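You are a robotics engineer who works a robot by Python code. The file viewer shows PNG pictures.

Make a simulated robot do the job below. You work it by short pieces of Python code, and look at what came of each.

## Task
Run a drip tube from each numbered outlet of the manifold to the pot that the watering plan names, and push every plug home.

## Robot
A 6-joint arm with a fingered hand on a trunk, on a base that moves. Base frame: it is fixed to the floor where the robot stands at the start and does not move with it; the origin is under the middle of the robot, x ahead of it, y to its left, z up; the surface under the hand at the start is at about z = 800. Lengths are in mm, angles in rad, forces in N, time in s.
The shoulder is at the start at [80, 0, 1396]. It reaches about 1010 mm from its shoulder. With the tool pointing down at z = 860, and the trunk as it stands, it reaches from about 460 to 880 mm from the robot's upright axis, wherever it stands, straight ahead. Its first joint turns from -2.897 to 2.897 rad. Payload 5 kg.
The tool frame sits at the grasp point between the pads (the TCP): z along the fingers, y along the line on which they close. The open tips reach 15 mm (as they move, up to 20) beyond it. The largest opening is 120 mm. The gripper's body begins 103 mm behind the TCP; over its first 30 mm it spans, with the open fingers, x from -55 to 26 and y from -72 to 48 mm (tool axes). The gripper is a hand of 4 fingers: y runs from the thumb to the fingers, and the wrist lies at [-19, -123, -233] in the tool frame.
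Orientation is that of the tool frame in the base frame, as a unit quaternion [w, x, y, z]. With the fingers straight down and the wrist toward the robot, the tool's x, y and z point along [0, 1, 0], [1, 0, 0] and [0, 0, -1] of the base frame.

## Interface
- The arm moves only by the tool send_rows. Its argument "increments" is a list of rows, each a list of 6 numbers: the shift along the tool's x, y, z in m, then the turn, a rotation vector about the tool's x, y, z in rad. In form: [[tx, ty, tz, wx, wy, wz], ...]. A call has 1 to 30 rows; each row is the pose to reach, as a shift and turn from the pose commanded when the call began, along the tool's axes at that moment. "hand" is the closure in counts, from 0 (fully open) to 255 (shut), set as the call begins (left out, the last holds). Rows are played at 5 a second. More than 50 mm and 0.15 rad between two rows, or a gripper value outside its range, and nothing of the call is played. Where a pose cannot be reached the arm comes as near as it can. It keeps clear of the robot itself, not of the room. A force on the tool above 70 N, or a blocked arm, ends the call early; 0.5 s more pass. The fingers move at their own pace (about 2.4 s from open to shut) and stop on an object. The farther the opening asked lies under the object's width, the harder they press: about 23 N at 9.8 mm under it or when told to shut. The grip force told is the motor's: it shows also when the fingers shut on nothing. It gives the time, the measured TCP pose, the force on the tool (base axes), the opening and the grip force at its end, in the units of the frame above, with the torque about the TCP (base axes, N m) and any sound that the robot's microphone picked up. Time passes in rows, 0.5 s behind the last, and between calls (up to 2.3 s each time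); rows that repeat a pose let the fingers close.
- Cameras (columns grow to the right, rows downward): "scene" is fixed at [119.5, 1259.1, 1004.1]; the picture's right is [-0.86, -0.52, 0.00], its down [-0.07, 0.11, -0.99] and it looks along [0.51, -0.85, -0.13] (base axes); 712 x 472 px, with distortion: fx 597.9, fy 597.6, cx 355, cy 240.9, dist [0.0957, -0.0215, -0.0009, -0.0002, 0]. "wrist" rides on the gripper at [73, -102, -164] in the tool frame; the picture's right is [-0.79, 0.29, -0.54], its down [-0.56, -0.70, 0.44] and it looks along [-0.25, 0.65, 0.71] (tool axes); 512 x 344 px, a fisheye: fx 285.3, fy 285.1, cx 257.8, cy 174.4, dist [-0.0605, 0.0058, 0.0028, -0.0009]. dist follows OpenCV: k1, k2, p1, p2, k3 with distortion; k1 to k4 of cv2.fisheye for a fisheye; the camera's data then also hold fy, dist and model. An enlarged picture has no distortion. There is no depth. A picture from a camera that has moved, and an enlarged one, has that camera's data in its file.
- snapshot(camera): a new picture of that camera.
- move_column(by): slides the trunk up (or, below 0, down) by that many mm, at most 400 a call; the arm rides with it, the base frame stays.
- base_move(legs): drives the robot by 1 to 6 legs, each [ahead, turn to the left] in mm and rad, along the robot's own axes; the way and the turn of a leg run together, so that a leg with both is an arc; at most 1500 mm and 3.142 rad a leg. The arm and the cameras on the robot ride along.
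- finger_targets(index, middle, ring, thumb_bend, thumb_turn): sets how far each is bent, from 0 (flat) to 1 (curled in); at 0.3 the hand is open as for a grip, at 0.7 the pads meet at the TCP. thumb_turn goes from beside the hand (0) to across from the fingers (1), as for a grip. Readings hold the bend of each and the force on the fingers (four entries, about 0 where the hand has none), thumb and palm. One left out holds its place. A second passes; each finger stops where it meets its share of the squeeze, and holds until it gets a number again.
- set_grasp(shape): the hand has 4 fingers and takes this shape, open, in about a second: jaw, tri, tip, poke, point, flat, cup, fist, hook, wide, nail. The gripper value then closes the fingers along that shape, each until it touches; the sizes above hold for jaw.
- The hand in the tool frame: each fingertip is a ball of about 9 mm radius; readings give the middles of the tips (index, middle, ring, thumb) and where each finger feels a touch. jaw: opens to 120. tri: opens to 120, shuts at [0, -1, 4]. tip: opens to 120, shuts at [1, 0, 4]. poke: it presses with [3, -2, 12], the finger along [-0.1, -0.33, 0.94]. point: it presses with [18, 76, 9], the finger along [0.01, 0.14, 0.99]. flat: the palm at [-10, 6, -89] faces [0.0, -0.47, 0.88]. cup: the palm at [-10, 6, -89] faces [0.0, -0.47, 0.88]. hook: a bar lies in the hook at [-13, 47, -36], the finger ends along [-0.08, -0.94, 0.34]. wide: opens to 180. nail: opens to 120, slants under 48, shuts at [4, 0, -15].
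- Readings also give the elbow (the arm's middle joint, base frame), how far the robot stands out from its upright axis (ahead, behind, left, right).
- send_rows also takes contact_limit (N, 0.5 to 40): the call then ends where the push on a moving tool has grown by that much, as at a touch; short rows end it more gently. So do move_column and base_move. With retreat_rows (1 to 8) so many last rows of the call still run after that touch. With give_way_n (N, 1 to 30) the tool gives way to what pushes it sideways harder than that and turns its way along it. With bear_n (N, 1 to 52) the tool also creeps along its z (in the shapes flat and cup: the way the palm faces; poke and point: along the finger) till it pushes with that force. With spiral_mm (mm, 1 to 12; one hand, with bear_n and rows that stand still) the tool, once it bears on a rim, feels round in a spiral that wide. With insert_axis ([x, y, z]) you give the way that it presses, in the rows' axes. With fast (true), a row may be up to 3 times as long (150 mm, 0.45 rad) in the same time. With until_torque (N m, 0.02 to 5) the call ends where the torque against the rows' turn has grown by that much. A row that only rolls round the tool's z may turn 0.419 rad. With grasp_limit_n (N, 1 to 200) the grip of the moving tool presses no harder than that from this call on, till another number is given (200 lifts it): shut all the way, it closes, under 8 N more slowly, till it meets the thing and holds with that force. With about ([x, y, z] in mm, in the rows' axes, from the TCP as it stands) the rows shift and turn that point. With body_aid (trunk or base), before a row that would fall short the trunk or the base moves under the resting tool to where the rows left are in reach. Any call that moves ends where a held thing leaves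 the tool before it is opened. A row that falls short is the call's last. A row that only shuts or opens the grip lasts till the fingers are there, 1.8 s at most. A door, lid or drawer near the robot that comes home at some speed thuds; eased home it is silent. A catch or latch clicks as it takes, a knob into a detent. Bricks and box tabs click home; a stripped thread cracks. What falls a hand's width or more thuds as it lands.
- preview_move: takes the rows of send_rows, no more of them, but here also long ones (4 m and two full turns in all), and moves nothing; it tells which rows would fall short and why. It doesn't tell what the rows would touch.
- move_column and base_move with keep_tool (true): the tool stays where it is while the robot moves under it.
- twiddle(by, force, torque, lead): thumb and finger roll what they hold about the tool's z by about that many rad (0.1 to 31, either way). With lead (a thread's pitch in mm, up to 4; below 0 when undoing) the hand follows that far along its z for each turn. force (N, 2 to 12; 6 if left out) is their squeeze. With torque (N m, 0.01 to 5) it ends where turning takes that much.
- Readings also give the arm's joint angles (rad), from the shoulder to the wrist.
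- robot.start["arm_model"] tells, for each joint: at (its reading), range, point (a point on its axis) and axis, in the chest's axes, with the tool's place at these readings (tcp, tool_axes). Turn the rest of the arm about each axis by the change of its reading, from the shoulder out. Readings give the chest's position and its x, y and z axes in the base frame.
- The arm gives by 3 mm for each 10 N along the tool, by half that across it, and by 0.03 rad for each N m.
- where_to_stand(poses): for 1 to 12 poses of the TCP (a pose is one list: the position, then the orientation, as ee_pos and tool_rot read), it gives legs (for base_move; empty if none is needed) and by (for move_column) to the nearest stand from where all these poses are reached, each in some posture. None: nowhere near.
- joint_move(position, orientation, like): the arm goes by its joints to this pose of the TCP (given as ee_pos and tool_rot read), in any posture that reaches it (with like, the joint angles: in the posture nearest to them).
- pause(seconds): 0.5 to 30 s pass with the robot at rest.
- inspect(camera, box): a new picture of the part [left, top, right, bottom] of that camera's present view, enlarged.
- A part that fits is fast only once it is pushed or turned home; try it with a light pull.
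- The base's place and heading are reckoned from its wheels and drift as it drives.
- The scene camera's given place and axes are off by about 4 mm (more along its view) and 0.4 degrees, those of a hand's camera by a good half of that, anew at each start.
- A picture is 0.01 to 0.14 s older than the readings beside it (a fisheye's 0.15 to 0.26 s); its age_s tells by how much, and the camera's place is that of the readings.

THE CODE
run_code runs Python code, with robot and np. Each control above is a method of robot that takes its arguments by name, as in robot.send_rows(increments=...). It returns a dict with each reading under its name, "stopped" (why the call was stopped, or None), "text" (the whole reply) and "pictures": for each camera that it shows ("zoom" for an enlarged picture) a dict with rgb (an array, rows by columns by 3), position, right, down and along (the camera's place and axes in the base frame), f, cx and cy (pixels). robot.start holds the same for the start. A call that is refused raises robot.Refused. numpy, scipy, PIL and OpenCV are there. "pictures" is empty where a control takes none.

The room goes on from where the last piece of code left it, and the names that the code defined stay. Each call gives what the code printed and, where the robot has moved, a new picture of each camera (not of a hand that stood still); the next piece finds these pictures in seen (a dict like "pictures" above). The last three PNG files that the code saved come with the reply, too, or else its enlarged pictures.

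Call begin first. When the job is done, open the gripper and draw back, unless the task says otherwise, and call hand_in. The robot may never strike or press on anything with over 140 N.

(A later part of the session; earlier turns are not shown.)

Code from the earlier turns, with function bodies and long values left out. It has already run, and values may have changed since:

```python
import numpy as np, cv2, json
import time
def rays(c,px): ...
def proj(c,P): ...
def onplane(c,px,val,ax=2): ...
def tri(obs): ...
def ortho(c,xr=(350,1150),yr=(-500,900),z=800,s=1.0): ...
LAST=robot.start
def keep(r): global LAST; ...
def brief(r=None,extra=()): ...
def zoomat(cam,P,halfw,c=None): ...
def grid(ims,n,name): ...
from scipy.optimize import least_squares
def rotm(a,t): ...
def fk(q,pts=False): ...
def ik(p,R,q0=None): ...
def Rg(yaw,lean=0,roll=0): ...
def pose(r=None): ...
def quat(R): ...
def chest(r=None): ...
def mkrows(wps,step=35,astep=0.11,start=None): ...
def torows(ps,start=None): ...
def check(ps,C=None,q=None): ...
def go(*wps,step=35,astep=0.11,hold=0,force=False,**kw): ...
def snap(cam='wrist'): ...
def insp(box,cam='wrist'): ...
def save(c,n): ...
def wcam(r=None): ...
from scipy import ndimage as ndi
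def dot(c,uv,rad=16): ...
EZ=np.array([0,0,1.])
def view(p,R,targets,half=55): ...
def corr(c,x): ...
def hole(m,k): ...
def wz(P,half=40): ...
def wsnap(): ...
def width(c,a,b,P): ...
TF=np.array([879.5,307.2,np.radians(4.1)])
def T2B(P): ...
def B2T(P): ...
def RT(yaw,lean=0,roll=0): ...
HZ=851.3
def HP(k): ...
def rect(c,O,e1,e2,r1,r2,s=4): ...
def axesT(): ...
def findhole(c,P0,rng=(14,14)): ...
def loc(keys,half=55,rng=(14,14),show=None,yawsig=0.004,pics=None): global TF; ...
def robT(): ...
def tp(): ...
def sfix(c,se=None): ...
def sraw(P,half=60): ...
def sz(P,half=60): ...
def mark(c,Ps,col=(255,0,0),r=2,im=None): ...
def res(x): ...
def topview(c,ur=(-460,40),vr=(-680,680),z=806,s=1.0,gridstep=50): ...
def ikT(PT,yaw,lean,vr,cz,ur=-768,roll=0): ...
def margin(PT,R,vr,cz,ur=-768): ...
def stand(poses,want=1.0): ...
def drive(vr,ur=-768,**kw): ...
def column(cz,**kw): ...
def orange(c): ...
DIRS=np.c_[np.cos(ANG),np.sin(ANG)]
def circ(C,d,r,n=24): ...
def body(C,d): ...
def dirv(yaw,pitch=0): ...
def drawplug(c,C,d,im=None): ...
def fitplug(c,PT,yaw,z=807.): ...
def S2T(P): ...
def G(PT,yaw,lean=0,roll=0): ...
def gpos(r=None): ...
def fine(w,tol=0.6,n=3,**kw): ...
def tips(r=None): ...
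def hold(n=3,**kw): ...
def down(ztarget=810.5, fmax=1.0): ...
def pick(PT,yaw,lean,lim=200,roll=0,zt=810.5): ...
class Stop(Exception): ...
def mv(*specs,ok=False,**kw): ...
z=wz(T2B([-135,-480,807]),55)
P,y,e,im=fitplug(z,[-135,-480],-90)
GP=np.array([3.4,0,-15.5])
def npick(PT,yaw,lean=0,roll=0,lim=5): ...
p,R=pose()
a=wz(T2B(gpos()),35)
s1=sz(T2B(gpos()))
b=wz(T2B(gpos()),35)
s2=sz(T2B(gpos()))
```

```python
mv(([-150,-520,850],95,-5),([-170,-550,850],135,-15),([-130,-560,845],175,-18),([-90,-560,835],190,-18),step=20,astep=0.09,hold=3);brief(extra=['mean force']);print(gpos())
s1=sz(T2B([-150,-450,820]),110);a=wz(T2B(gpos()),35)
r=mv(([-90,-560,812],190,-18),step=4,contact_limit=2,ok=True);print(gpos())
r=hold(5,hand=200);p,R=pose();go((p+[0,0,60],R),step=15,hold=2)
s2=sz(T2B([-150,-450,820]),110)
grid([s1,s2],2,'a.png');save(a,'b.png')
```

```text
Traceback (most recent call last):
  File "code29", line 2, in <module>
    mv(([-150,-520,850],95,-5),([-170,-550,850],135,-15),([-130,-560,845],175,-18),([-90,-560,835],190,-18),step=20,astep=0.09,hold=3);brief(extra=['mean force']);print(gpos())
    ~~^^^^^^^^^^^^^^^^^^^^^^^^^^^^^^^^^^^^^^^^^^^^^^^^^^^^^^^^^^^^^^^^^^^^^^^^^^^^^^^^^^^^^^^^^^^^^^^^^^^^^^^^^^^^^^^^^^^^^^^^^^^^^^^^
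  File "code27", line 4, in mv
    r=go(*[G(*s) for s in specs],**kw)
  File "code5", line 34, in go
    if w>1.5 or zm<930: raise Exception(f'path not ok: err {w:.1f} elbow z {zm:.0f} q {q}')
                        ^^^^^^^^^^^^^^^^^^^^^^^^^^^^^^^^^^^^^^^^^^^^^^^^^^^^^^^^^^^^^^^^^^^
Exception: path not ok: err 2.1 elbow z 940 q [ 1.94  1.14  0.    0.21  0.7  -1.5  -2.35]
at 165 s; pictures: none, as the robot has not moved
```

```python
def toT(w): return B2T(w[0]),rotm(EZ,-TF[2])@w[1]
def restand(vr,cz):
    P,R=toT(pose());u0,v0,_=robT();c0=LAST['chest position'][2];t=np.linspace(0,1,12)
    m1=min(margin(P,R,v0+(vr-v0)*t,c0+0*t,u0).min(),margin(P,R,vr+0*t,c0+(cz-c0)*t,u0).min())
    m2=min(margin(P,R,v0+0*t,c0+(cz-c0)*t,u0).min(),margin(P,R,v0+(vr-v0)*t,cz+0*t,u0).min())
    m3=margin(P,R,v0+(vr-v0)*t,c0+(cz-c0)*t,u0).min()
    if max(m1,m2)<0.15:
        if m3<0.1: raise Stop('no way to restand %.2f %.2f %.2f'%(m1,m2,m3))
        for f in (1/3,2/3,1): drive(v0+(vr-v0)*f,keep_tool=True);column(c0+(cz-c0)*f,keep_tool=True)
    elif m1>=m2: drive(vr,keep_tool=True);column(cz,keep_tool=True)
    else: column(cz,keep_tool=True);drive(vr,keep_tool=True)
    if LAST['stopped']: raise Stop(LAST['stopped'])
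    print('stand',robT(),LAST['chest position'][2])
def amv(*specs,also=(),need=0.35,step=35,astep=0.11,hold=0,**kw):
    # move through specs, re-standing where needed; 'also' = later poses that should be in reach from the last stand
    ps=mkrows([G(*s) for s in specs],step,astep);extra=[toT(G(*s)) for s in also]
    for it in range(8):
        T=[toT(pose())]+[toT(w) for w in ps]+extra
        u0,v0,_=robT();c0=LAST['chest position'][2]
        V,C=np.meshgrid(np.r_[v0,np.arange(-700,601,20.)],np.r_[c0,np.arange(1220,1561,20.)])
        M=np.array([margin(P,R,V,C,u0) for P,R in T]);M[0]+=0.2;M=np.minimum.accumulate(M,0)
        n=(M>=need).sum(0)
        if n[0,0]==len(T): i=(0,0)
        else:
            nb=n.max()
            if nb<2: raise Stop('out of reach')
            sc=np.where(n==nb,np.minimum(M[nb-1],1.0),-9)-np.abs(V-v0)/4000-np.abs(C-c0)/3000-0.05*(V!=v0)-0.02*(C!=c0)
            i=np.unravel_index(sc.argmax(),sc.shape)
            if i!=(0,0): restand(V[i],C[i])
        k=min(n[i]-1,len(ps));part,ps=ps[:k],ps[k:]
        if part:
            r=go(*part,step=49,astep=0.145,hold=hold if not ps else 0,**kw)
            if r['stopped']: raise Stop(r['stopped'])
        if not ps and (n[i]==len(T) or not part): return LAST
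        if not ps and not extra: return LAST
    raise Stop('too many stands')
amv(([-150,-520,850],95,-5),([-170,-550,850],135,-15),([-130,-560,845],175,-18),([-90,-560,835],190,-18),also=[([-90,-560,812],190,-18)],step=20,astep=0.09,hold=3);brief(extra=['mean force']);print(gpos())
s1=sz(T2B([-150,-450,820]),110);a=wz(T2B(gpos()),35)
r=mv(([-90,-560,812],190,-18),step=4,contact_limit=2,ok=True);print(gpos())
r=hold(5,hand=200);p,R=pose();go((p+[0,0,60],R),step=15,hold=2)
s2=sz(T2B([-150,-450,820]),110)
grid([s1,s2],2,'a.png');save(a,'b.png')
```

```text
stand [-774.42 -698.52   -1.52] 1319.7
t 175.7 pos [835.5, -263.8, 822.9] q [0.157, -0.118, 0.98, 0.019] F [-0.1, -1.1, -0.2] T [-0.02, 0.03, 0.0] open 5.4 grip 23.0 stop None mean force:[0.56, 0.41, -0.2]
[ -89.35 -560.23  836.56]
STOPPED stopped in row 7: the force on the tool changed by as much as was asked; the commanded pose now lies on the row's line, as far along as the tool got
[ -89.1  -559.97  816.48]
at 182 s; pictures: scene, wrist, a.png, b.png
```

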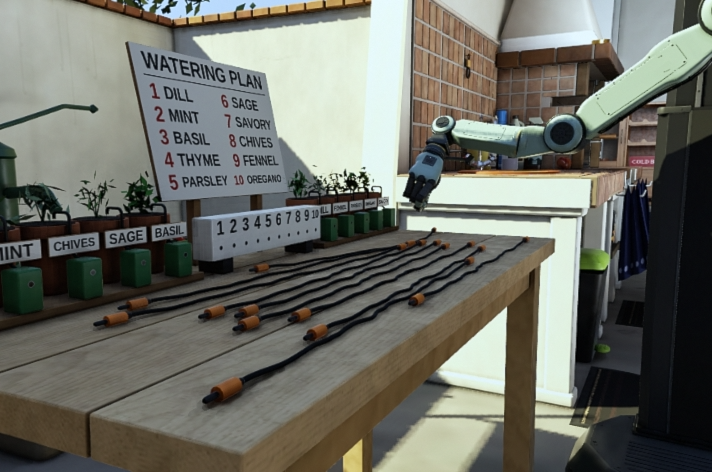

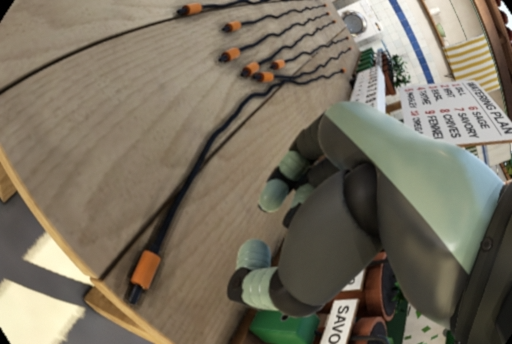

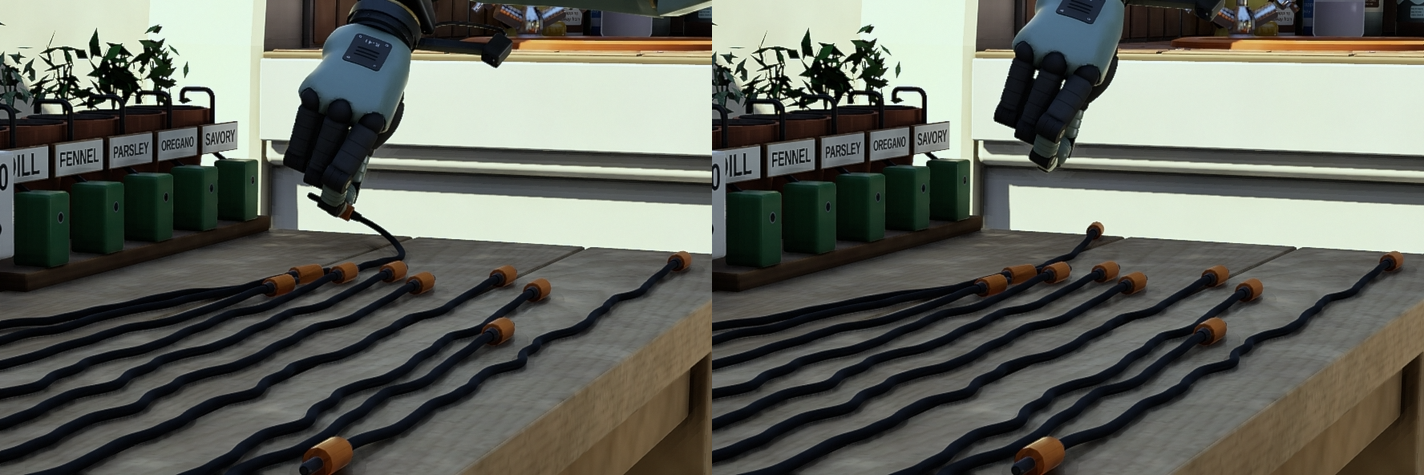

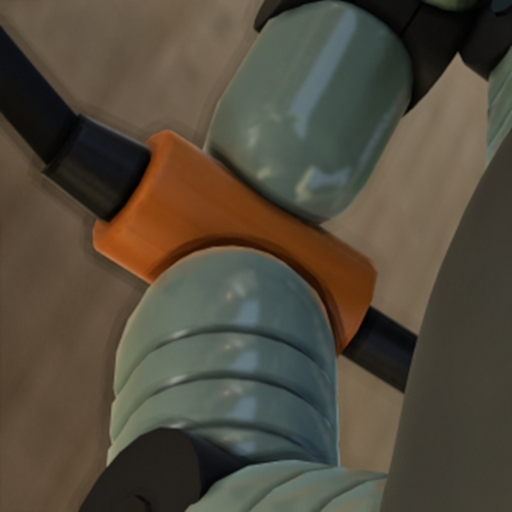

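```python
HM=np.ones((344,512),np.uint8)
cv2.fillPoly(HM,[np.array([(222,250),(245,195),(275,150),(322,97),(365,95),(430,136),(512,176),(512,344),(436,344),(385,268),(330,322),(268,322),(222,292)])],0)
yy,xx=np.mgrid[:344,:512];HM[np.hypot(xx-257.8,yy-174.4)>283]=0;HM[:2]=0;HM[-2:]=0;HM[:,:2]=0;HM[:,-2:]=0
def mosaic(cs,ur=(-460,50),vr=(-660,720),z=805,s=1.0,name='m.png',gridstep=50):
    out=None
    for c,tf in cs:
        global TF
        keepTF=TF;TF=tf
        try:
            eu,ev=axesT();im,P,uv=rect(c,T2B([0,0,z]),-ev,-eu,(-vr[1],-vr[0]),(-ur[1],-ur[0]),s)
        finally: TF=keepTF
        ok=cv2.remap(HM,uv[...,0],uv[...,1],cv2.INTER_NEAREST)>0
        w=np.where(ok,1/np.linalg.norm(P-c['position'],axis=2),0)
        if out is None: out=np.where(ok[...,None],im,0).astype(np.uint8);W=w
        else: out[w>W]=im[w>W];W=np.maximum(W,w)
    for v in range(int(np.ceil(vr[0]/gridstep))*gridstep,int(vr[1])+1,gridstep):
        x=int((vr[1]-v)*s);cv2.putText(out,str(v),(x-14,12),0,0.36,(255,255,0),1)
        for u in range(int(np.ceil(ur[0]/gridstep))*gridstep,int(ur[1])+1,gridstep): cv2.circle(out,(x,int((ur[1]-u)*s)),1,(255,255,0),-1)
    for u in range(int(np.ceil(ur[0]/gridstep))*gridstep,int(ur[1])+1,gridstep): cv2.putText(out,str(u),(0,int((ur[1]-u)*s)+4),0,0.36,(255,255,0),1)
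    if name: save(out,name)
    return out
def ride(vr):
    r=drive(vr)
    if r['stopped']: raise Stop(r['stopped'])
def survey(vs=(-520,-250,20,290),name='m.png',z=1010):
    v0=vs[0];amv(([-200,v0,z],75,0),hold=1);cs=[];off=robT()[1]-gpos()[1]
    for v in vs:
        if v!=v0: ride(v+off)
        hold(2);cs.append((wsnap(),TF.copy()))
    mosaic(cs,name=name);return cs
t0=time.time();s0=LAST['time']
amv(([-150,-540,930],150,-10))
cs=survey();print(robT(),LAST['chest position'],time.time()-t0,LAST['time']-s0)
O=loc(['BASIL','CHIVES'],show='a.png',half=45,yawsig=0.01)
```

```text
[-768.84  109.6     0.2 ] [105.3, 353.2, 1319.7] 17.709129095077515 13.399999999999977
loc ['BASIL', 'CHIVES'] shift [-5.06 11.7 ] yaw 4.23 maxres 0.3
at 195 s; pictures: scene, wrist, m.png, a.png
```

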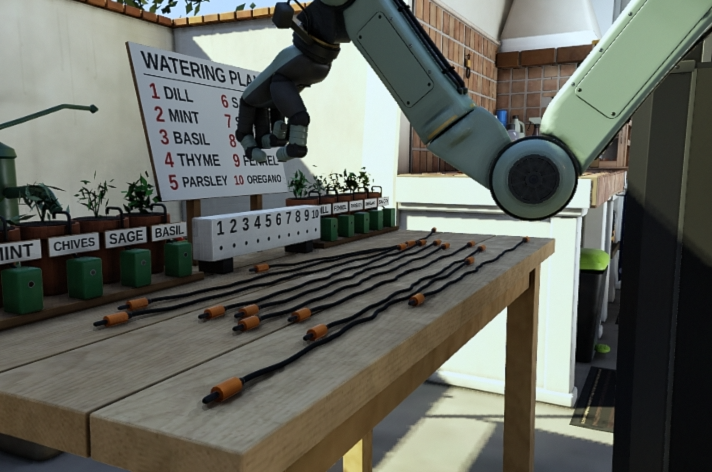

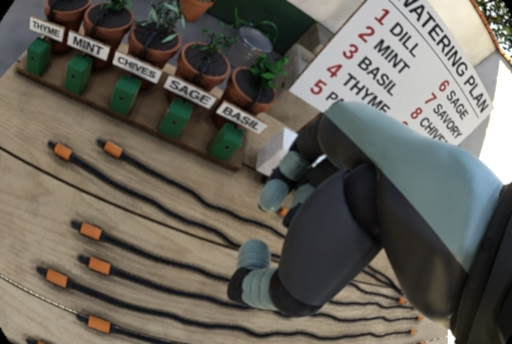

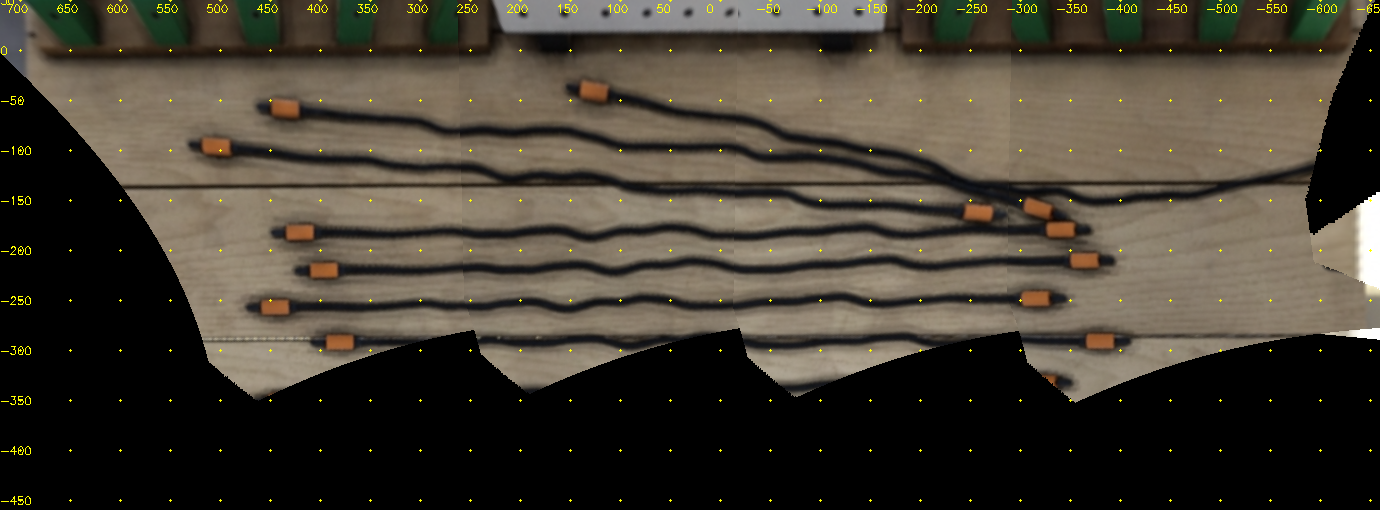

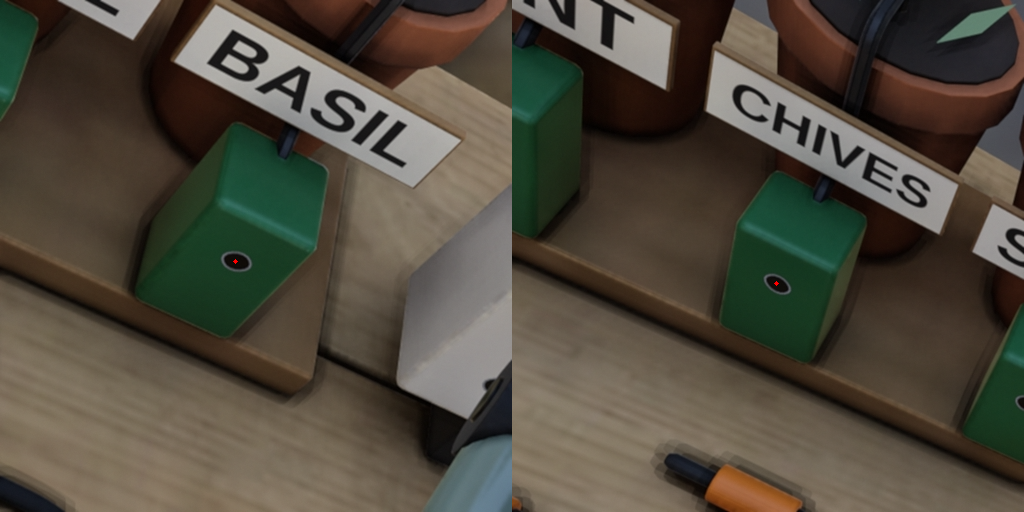

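```python
GPS={'tip':np.array([1.2,-1.2,4.5]),'nail':np.array([3.4,0,-15.5])}
def shape(s,hand):
    global GP
    if LAST['shape']!=s: keep(robot.set_grasp(shape=s))
    GP=GPS[s];hold(8 if abs(LAST['opening']-(255-hand)*0.47)>20 else 4,hand=hand)
def sweep(P0,P1,yaw=0,lean=25,z=813.2):
    amv(([P0[0]-10,P0[1],870],yaw,lean),([P0[0],P0[1],834],yaw,lean),also=[([*P0,z],yaw,lean),([*P1,z],yaw,lean)],hold=2);fine(G([*P0,834],yaw,lean),1.0)
    r=mv(([*P0,z+1.5],yaw,lean),step=5,contact_limit=4,hold=1)
    p,R=pose();r=go((p-[0,0,max(0.3,gpos()[2]-z)],R),hold=3);print('sweep from',gpos(),r['mean force'])
    if r['mean force'][2]>2: p,R=pose();go((p+[0,0,1],R),hold=1)
    p,R=pose();d=T2B([*P1,0])-T2B([*P0,0])
    r=go((p+d,R),step=5,contact_limit=6);print('to',gpos(),r['force'])
    p,R=pose();d=d/np.linalg.norm(d);go((p-4*d+[0,0,4],R),(p-4*d+[0,0,45],R),step=20)
def look(PT,yaw,half=50,name=None,tool=(70,10)):
    # view a lying plug from just beside it
    amv(([min(PT[0]-15,-85),PT[1]-45,885],*tool),hold=3)
    z=wz(T2B([PT[0],PT[1],807]),half);P,y,e,im=fitplug(z,PT,yaw)
    if name: save(im,name)
    return P,y,im
shape('tip',250)
P,y,im=look([-38,115],80);O=loc([2],half=60)
save(topview(wsnap(),(-200,40),(0,300),z=805,s=3,gridstep=20),'a.png')
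```

```text
plug [-41.25 117.15 807.  ] yaw 79.7 rms 0.21
loc [1, 2, 3] shift [-1.22 -1.13] yaw 4.24 maxres 0.12
at 204 s; pictures: scene, wrist, a.png
```

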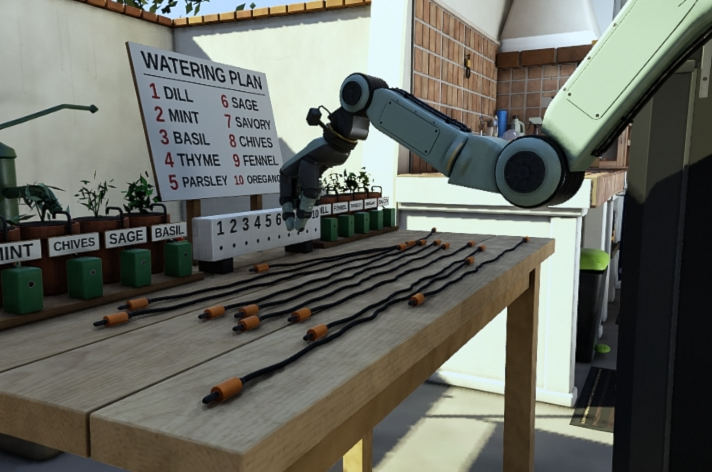

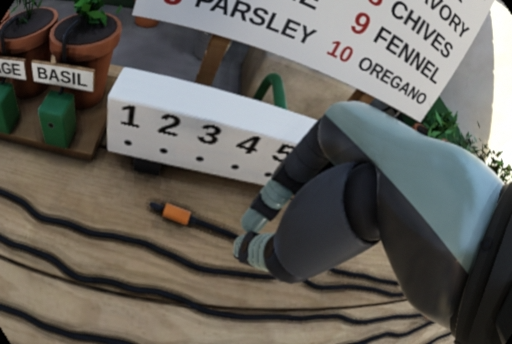

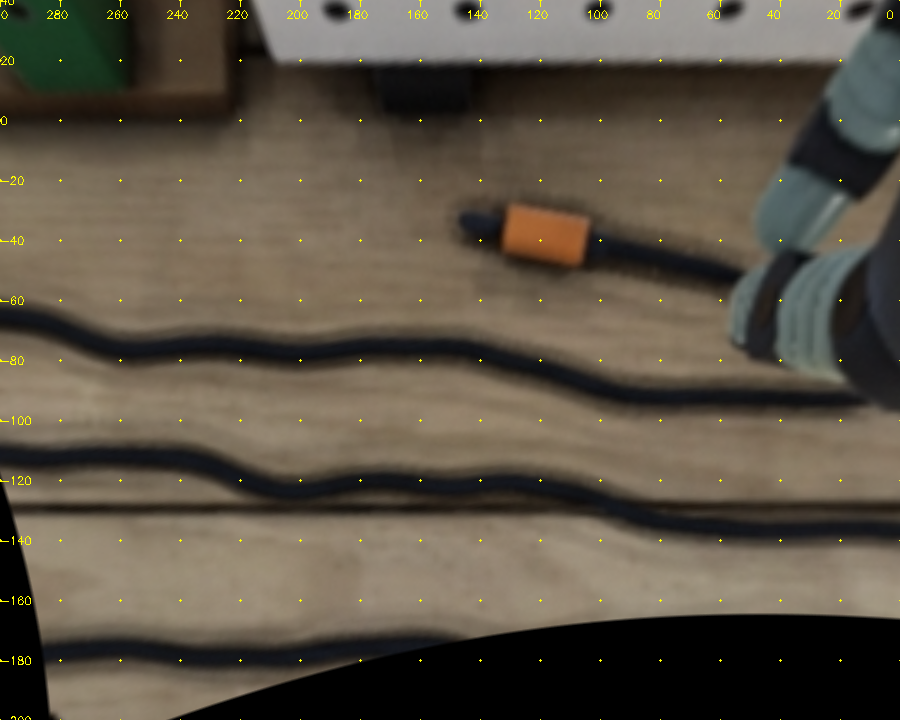

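```python
sweep((-65,108),(-118,108))
sweep((-18,112),(-59,112))
P,y,im=look([-76,117],90)
save(topview(wsnap(),(-200,40),(0,300),z=805,s=3,gridstep=20),'a.png')
```

```text
sweep from [-64.73 110.1  812.82] [0.22, 0.2, 0.01]
to [-117.14  110.28  812.23] [2.6, -0.1, 3.1]
sweep from [-18.62 112.22 813.94] [-0.02, 0.18, -0.12]
to [-58.86 113.2  813.74] [0.5, -0.4, -0.5]
plug [-76.21 121.79 807.  ] yaw 95.1 rms 0.18
at 227 s; pictures: scene, wrist, a.png
```

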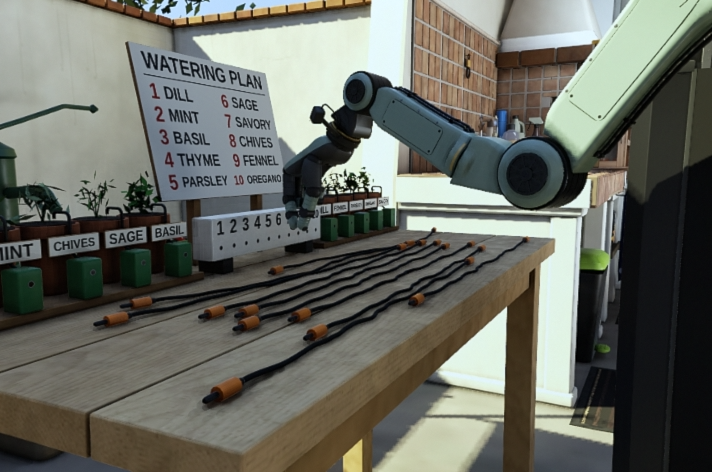

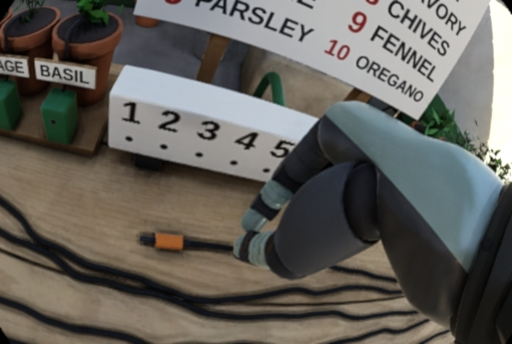

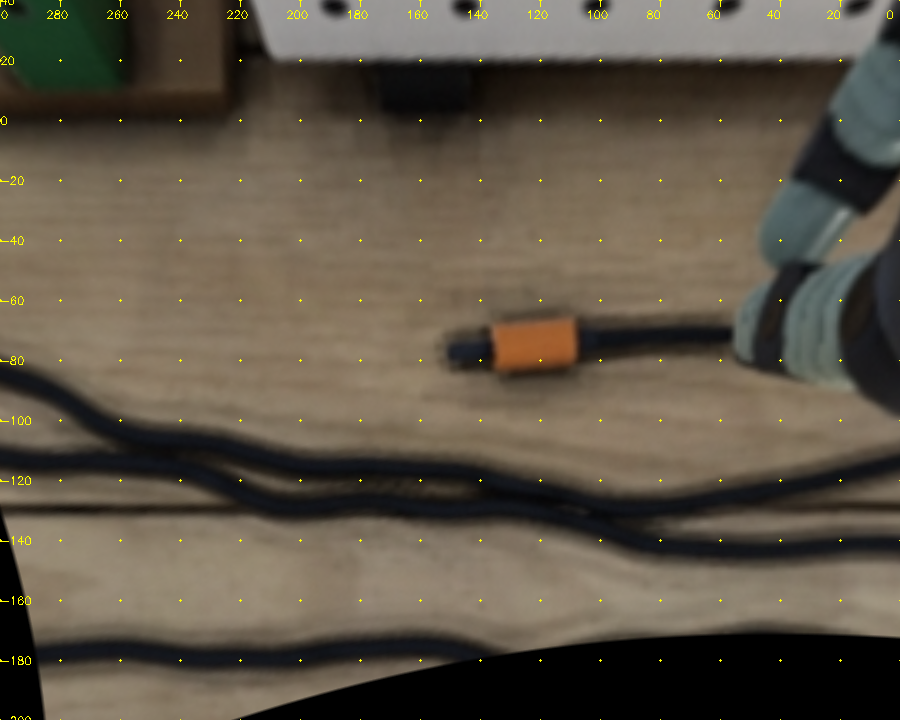

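```python
def npick(PT,pyaw,lean,rev=False,back=2.0,roll=0,lim=5,openh=205):
    if LAST['shape']!='nail' or abs(LAST['opening']-23)>2.5: shape('nail',openh)
    yaw=pyaw+180 if rev else pyaw;lean=-abs(lean) if rev else lean
    yaw=(yaw+90)%360-90
    Q=np.array(PT[:2])-back*dirv(np.radians(pyaw))[:2]
    amv(([*Q,865],yaw,lean,roll),([*Q,832],yaw,lean,roll),also=[([*Q,810],yaw,lean,roll)],hold=2);fine(G([*Q,832],yaw,lean,roll),0.8)
    p,R=pose();r=go((p-[0,0,gpos()[2]-815],R),step=5,contact_limit=4)
    if r['stopped']: raise Stop('early touch %s'%gpos())
    ax=[float(a) for a in pose()[1].T@-EZ]
    r=hold(10,bear_n=3,insert_axis=ax);print('bear',tips().ravel(),r['mean force'],r['finger forces'])
    if tips()[:,2].max()>813.6: raise Stop('tips too high')
    r=hold(10,bear_n=3,insert_axis=ax,hand=255,grasp_limit_n=lim);print('grip',r['opening'],r['grip_force'],r['finger forces'],r['mean force'])
    p,R=pose();r=go((p+[0,0,16],R),step=8)
    if r['stopped']: raise Stop(r['stopped'])
    r=hold(4,hand=255,grasp_limit_n=12);r=hold(5,hand=255,grasp_limit_n=200);print('held',r['opening'],r['grip_force'],r['fingertips'][0],r['fingertips'][3],r['stopped'])
    if r['opening']<2.5: raise Stop('empty')
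    return yaw,lean
amv(([-90,100,890],90,15))
npick(P,y,20)
a=wz(T2B(gpos()),35);s1=sz(T2B(gpos()))
grid([a,s1],2,'a.png')
```

```text
bear [-55.37 121.01 809.52 -97.05 115.53 809.23] [-0.75, 0.03, 2.26] [0.0, 0.1, 0.0, 0.1, 2.6, 0.0]
grip 5.5 5.0 [5.8, 0.0, 0.0, 0.0, 7.6, 0.0] [-0.52, 0.08, 2.97]
held 4.6 10.2 [6.4, 8.1, -14.3] [2.6, -16.9, -15.7] None
at 245 s; pictures: scene, wrist, a.png
```

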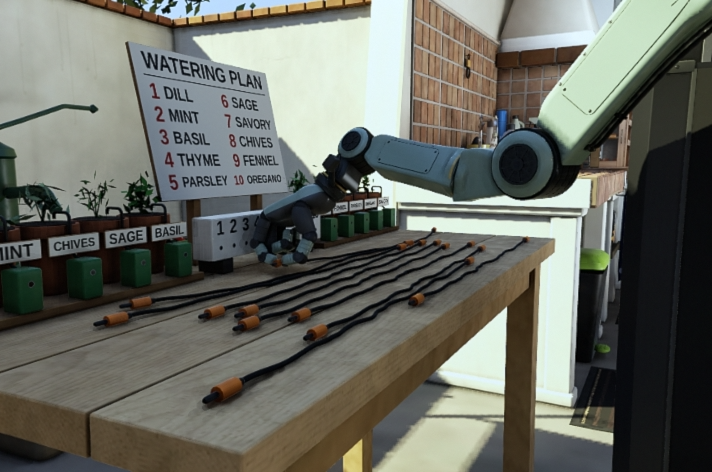

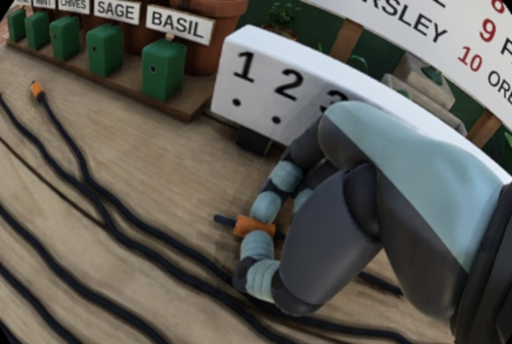

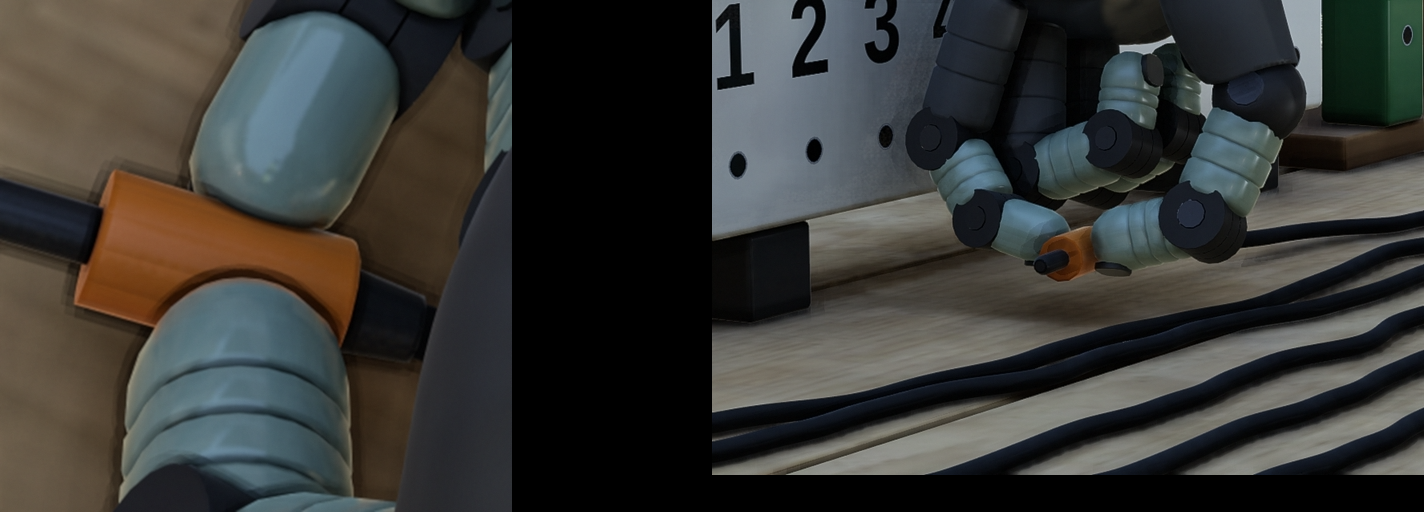

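```python
def omask(c,P,rad=22):
    m=orange(c);uv=proj(c,P)[0];sc=c['f']/np.linalg.norm(P-c['position'])
    yy,xx=np.mgrid[:m.shape[0],:m.shape[1]];m&=np.hypot(xx-uv[0],yy-uv[1])<rad*sc*1.1
    m=ndi.binary_opening(m,iterations=2);lab,n=ndi.label(m)
    if n==0: return None,sc
    sizes=ndi.sum(m,lab,range(1,n+1));keepi=[i+1 for i in range(n) if sizes[i]>0.15*sizes.max()]
    return np.isin(lab,keepi),sc
def bodyc(C,d):  # body with its small chamfer
    return np.r_[circ(C+13*d,d,6.5),circ(C+12.4*d,d,7),circ(C-12.4*d,d,7),circ(C-13*d,d,6.5)]
def tipmid(r=None):
    f=np.array((r or LAST)['fingertips']);return (f[0]+f[3])/2
def heldfit(z,d0,extra=None,verbose=True):
    # z: wrist zoom; d0: expected plug axis in tool frame. returns centre and axis in the tool frame
    p,R=z['pose'];c0=tipmid()+[0,0,1.5]
    m,sc=omask(z,p+R@c0,24);pts=np.argwhere(m)[:,::-1];sup=(pts@DIRS.T).max(0)+0.3
    e1=np.array([0,1.,0]);e2=np.cross(d0,e1)
    def un(x):
        d=d0+x[3]*e1+x[4]*e2;return x[:3],d/np.linalg.norm(d)
    def rs(x):
        c,d=un(x);r=((proj(z,bodyc(p+R@c,R@d))@DIRS.T).max(0)-sup)/sc/0.2
        r=np.where(r>0,np.sqrt(np.log1p(r*r)),r)
        off=c-c0;off=off-d*(off@d)
        o=np.r_[r*0.6,off@e1/0.7,off@e2/2.0,x[3]/0.09,x[4]/0.09]
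        if extra: o=np.r_[o,extra(c,d)]
        return o
    s=least_squares(rs,np.r_[c0,0,0],x_scale=[1,1,1,.05,.05]);c,d=un(s.x)
    if verbose: print('held: centre-tips',c-tipmid(),'ahead %.1f'%((c-tipmid())@d),'yaw %.1f pitch %.1f'%tuple(np.degrees(s.x[3:5])),'cost %.1f'%s.cost)
    return c,d
def d_tool(lean): 
    a=np.radians(abs(lean));return np.array([np.cos(a)*(1 if lean>=0 else -1),0,np.sin(a)])
def heldpics(c,d,z,s=None,name='a.png',marks=()):
    p,R=z['pose'];ims=[]
    for q in (z,s):
        if q is not None:
            im=drawplug(q,p+R@c,R@d)
            ims.append(mark(q,marks,im=im) if len(marks) else im)
    grid(ims,2,name)
def wheld(half=45):
    p,R=pose();return wz(p+R@(tipmid()+6*D0),half)
D0=d_tool(20)
z=wheld();c,d=heldfit(z,D0);heldpics(c,d,z,s1,'a.png')
amv(([-85,160,850],90,20),([-110,300,855],70,20),([-120,420,860],35,20),([-75,442,855],0,20,-27),step=20,astep=0.08,hold=3)
brief(extra=['mean force']);print(Rg(0,20,-27)@[0,-1,0])
O=loc(['CHIVES'],half=50)
z=wheld();c,d=heldfit(z,D0);s1=sz(T2B(gpos()));heldpics(c,d,z,s1,'b.png',[HP('CHIVES')])
```

```text
held: centre-tips [ 0.63 -0.21  3.67] ahead 1.9 yaw -6.0 pitch 0.2 cost 8.5
stand [-761.98  281.02   -0.05] 1319.2
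stand [-761.99  280.83   -0.05] 1260.6
t 258.1 pos [768.3, 737.5, 840.7] q [0.225, 0.955, 0.075, 0.178] F [0.5, 0.4, 0.0] T [0.0, -0.02, -0.02] open 3.1 grip 10.4 stop None mean force:[0.24, -0.26, -0.52]
[ 0.    0.89 -0.45]
loc: no holes
held: centre-tips [ 28.58 -39.05 -52.2 ] ahead 62.2 yaw -58.3 pitch -59.2 cost 240.5
at 259 s; pictures: scene, wrist, a.png, b.png
```

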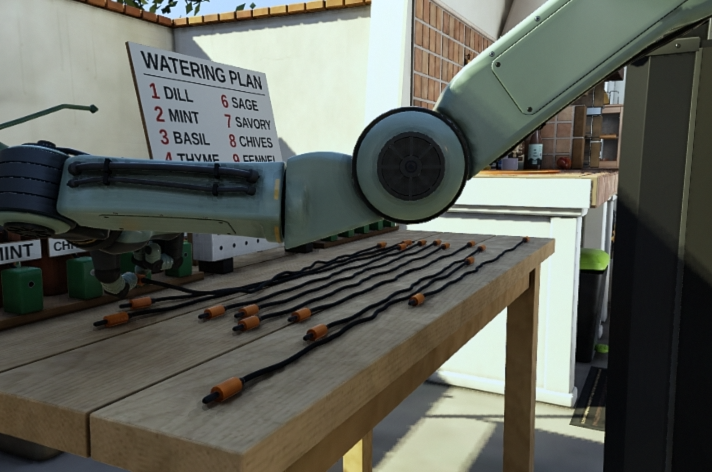

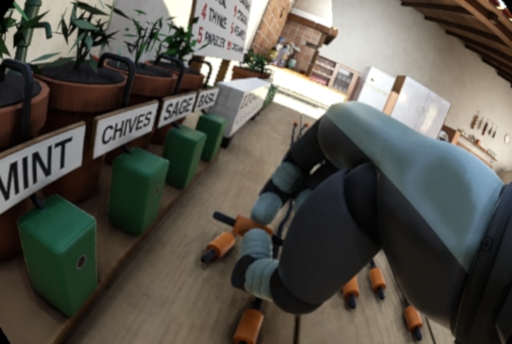

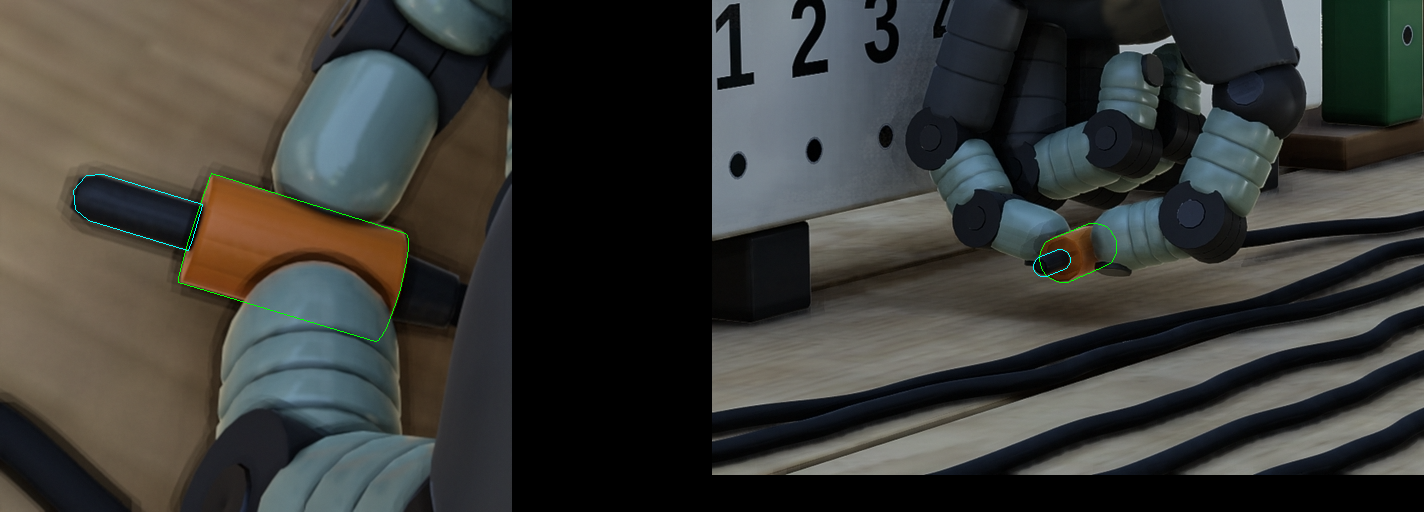

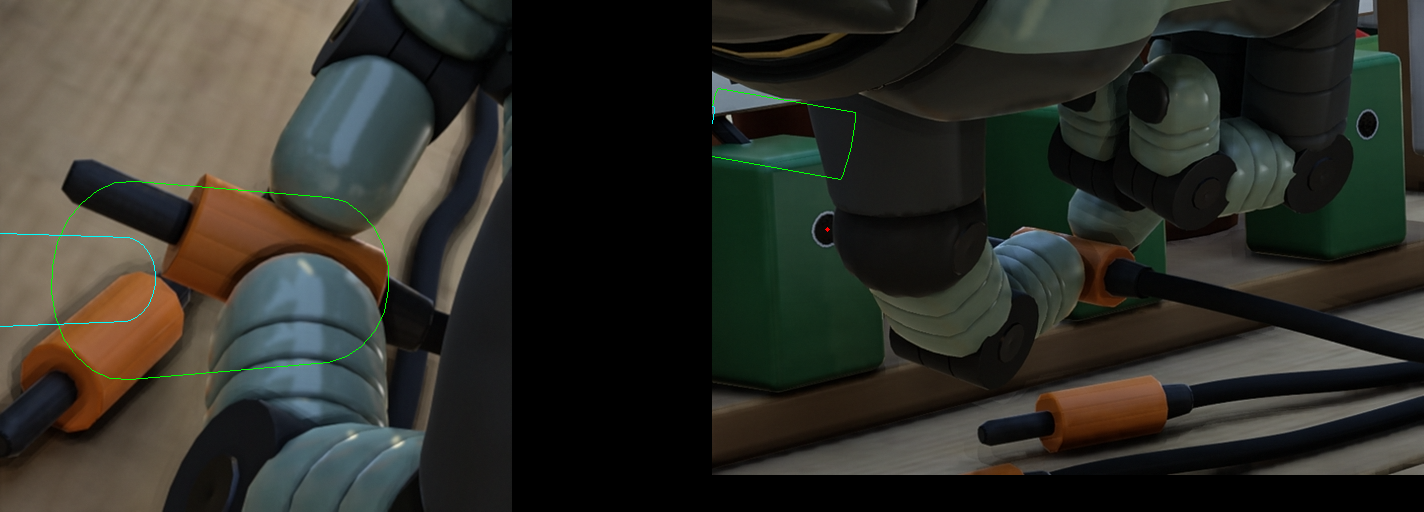

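```python
def omask(c,P,rad=19):
    m=orange(c);uv=proj(c,P)[0];sc=c['f']/np.linalg.norm(P-c['position'])
    yy,xx=np.mgrid[:m.shape[0],:m.shape[1]];dist=np.hypot(xx-uv[0],yy-uv[1])/sc
    m=ndi.binary_opening(m,iterations=3);lab,n=ndi.label(m)
    if n==0: return None,sc
    i=1+int(np.argmax(ndi.sum(dist<9,lab,range(1,n+1))))
    return (lab==i)&(dist<rad*1.1),sc
c,d=heldfit(z,D0);heldpics(c,d,z,s1,'a.png')
amv(([-75,442,855],0,20,15),step=20,astep=0.08,hold=3)
brief(extra=['mean force','fingertips'])
O=loc(['CHIVES'],half=50)
z=wheld();c,d=heldfit(z,D0);s1=sz(T2B(gpos()));heldpics(c,d,z,s1,'b.png',[HP('CHIVES')])
```

```text
held: centre-tips [ 1.07 -0.12  5.01] ahead 2.4 yaw 0.8 pitch -3.7 cost 12.3
t 261.9 pos [768.4, 750.9, 839.7] q [-0.134, 0.977, 0.012, 0.166] F [-0.1, 0.4, 0.3] T [0.01, -0.04, 0.01] open 3.1 grip 10.3 stop None mean force:[-0.31, 0.15, -0.27] fingertips:[[4.8, 9.2, -12.7], [-11.4, -3.1, -70.3], [-33.1, -5.5, -77.6], [3.0, -16.3, -16.0]]
loc: no holes
held: centre-tips [ 39.82 -44.93 -73.44] ahead 85.9 yaw -50.8 pitch -76.0 cost 286.5
at 263 s; pictures: scene, wrist, a.png, b.png
```

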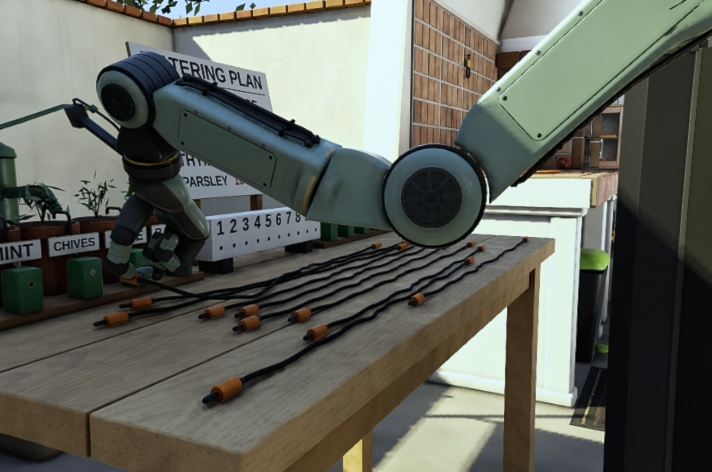

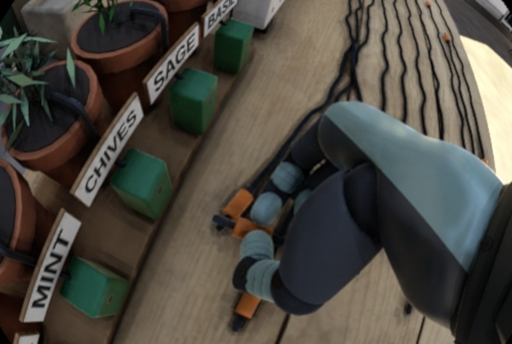

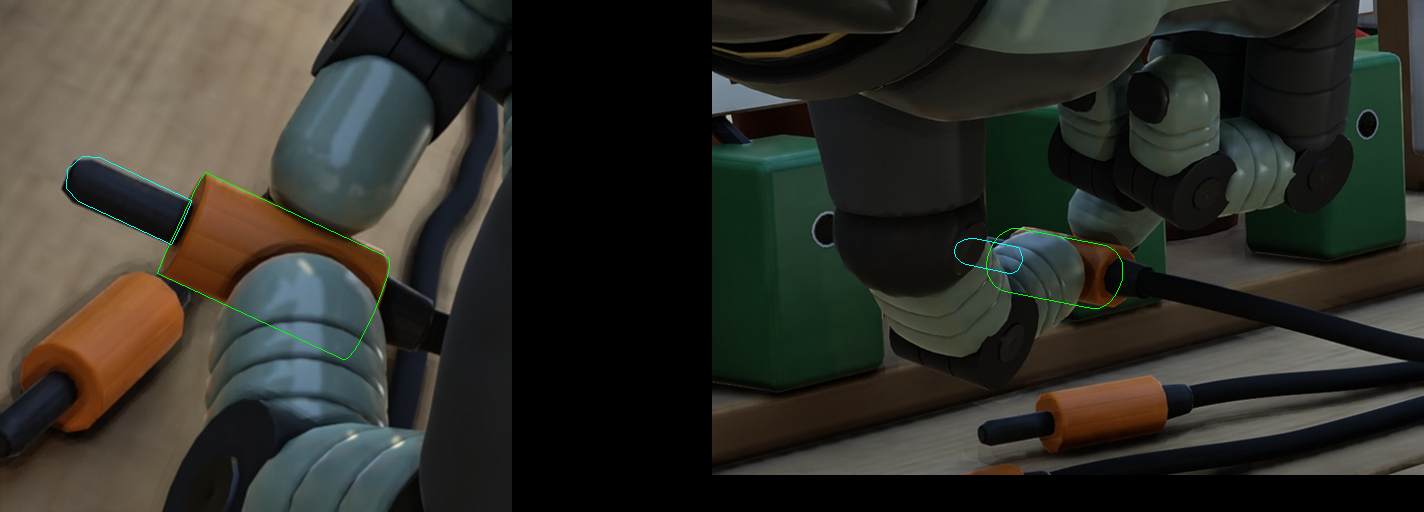

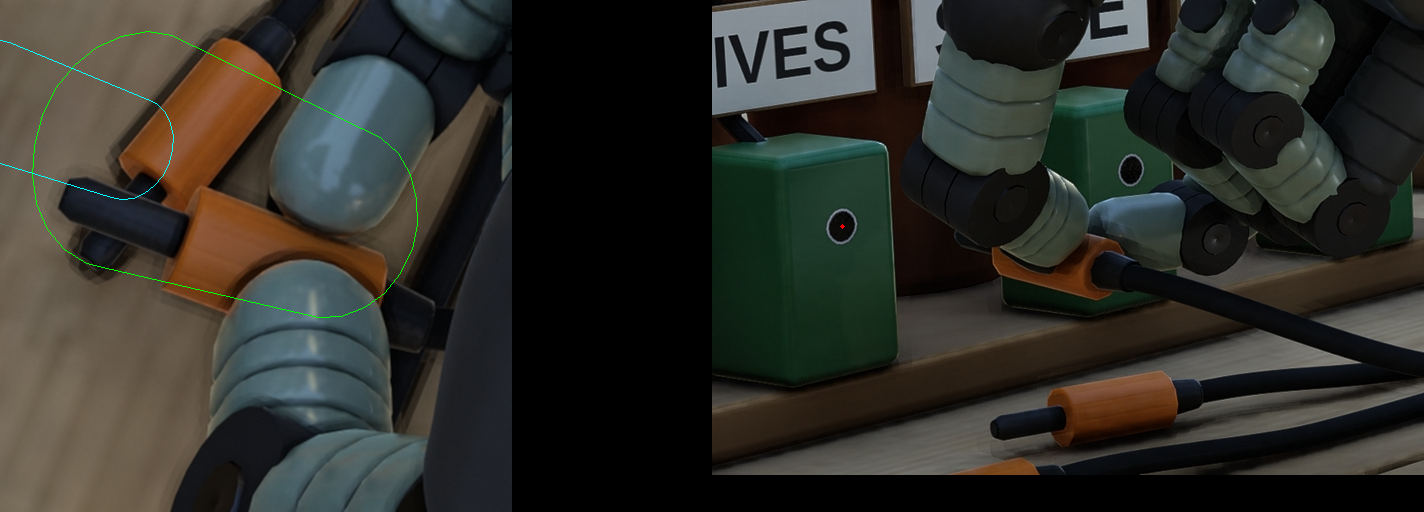

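```python
_fh=findhole
def findhole(c,P0,rng=(14,14)):
    eu,ev=axesT();best=None
    ray=P0-c['position'];gr=abs(ray@eu)/np.linalg.norm(ray)
    st=max(2.5,14*gr)
    for du in sorted(np.arange(-int(rng[0]/st),int(rng[0]/st)+1)*st,key=abs):
        h=_fh(c,P0+du*eu,(rng[0],12))
        if h:
            Q=onplane(c,h[0],HZ)[0]-P0
            if abs(Q@eu)<rng[0]+2 and abs(Q@ev)<rng[0]+2 and (best is None or h[1]>best[1]*1.1): best=h
    return best
zz=wz(HP('CHIVES'),50);zz2=wz(HP('SAGE'),50)
O=loc(None,pics=[zz,zz2],show='a.png')
amv(([-48,442,857],0,20,15),step=10,hold=3)
z=wheld(55);c,d=heldfit(z,D0);s1=sz(T2B(gpos()));heldpics(c,d,z,s1,'b.png',[HP('CHIVES')]);brief()
```

```text
loc ['CHIVES'] shift [1.76 4.69] yaw 4.24 maxres 0.0
held: centre-tips [ 0.7  -1.17  8.21] ahead 3.8 yaw -1.3 pitch 2.5 cost 29.3
t 268.5 pos [795.0, 755.0, 843.3] q [-0.136, 0.976, 0.012, 0.169] F [-0.1, 0.3, -0.9] T [0.0, 0.02, 0.04] open 3.8 grip 10.5 stop None
at 269 s; pictures: scene, wrist, a.png, b.png
```

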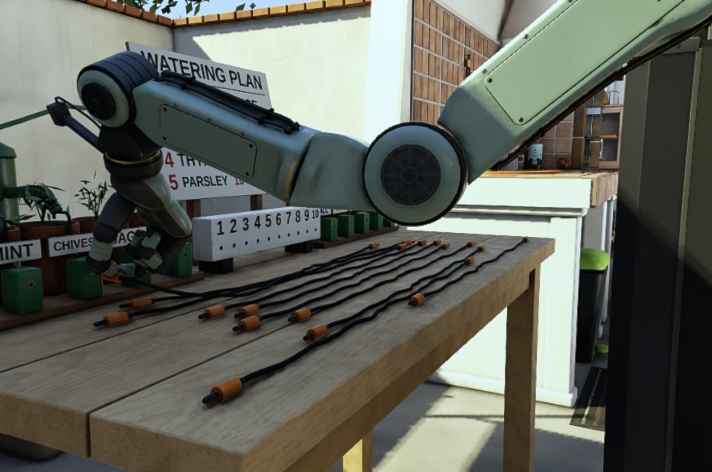

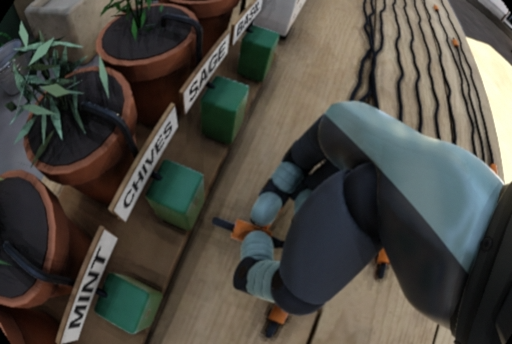

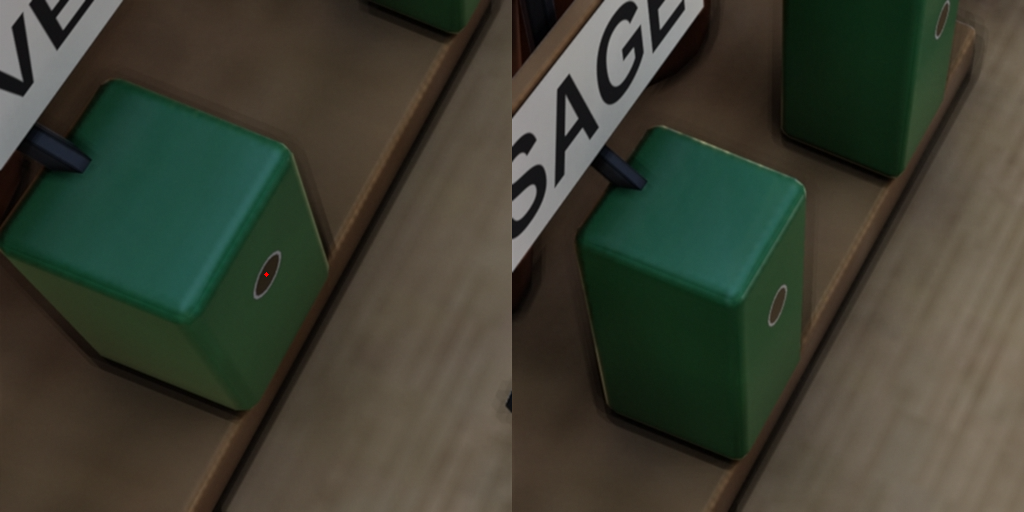

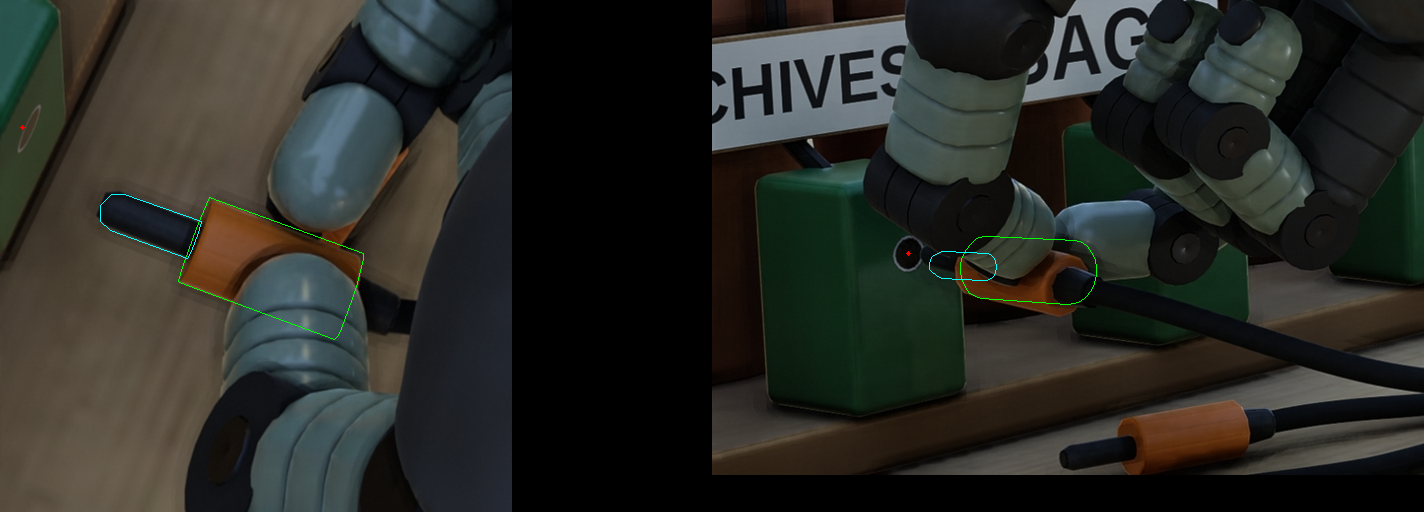

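```python
amv(([-85,470,848],15,15,0),([-95,540,835],50,10,0),([-95,585,824],80,10,0),step=20,astep=0.08,hold=1);brief()
r=mv(([-95,585,813],80,10),step=4,contact_limit=2,ok=True);print(gpos())
r=hold(5,hand=205);p,R=pose();go((p+[0,0,50],R),step=15)
P,y,im=look([-95,585],80,half=60);O=loc(['THYME'],show='b.png')
grid([im,topview(wsnap(),(-200,40),(440,700),z=805,s=2,gridstep=20)],2,'a.png')
```

```text
COLUMN STOPPED the held thing left the tool; the commanded pose is now the measured one
Traceback (most recent call last):
  File "code38", line 2, in <module>
    amv(([-85,470,848],15,15,0),([-95,540,835],50,10,0),([-95,585,824],80,10,0),step=20,astep=0.08,hold=1);brief()
    ~~~^^^^^^^^^^^^^^^^^^^^^^^^^^^^^^^^^^^^^^^^^^^^^^^^^^^^^^^^^^^^^^^^^^^^^^^^^^^^^^^^^^^^^^^^^^^^^^^^^^^
  File "code30", line 30, in amv
    if i!=(0,0): restand(V[i],C[i])
                 ~~~~~~~^^^^^^^^^^^
  File "code30", line 13, in restand
    if LAST['stopped']: raise Stop(LAST['stopped'])
                        ^^^^^^^^^^^^^^^^^^^^^^^^^^^
Stop: the held thing left the tool; the commanded pose is now the measured one
at 272 s; pictures: scene, wrist
```

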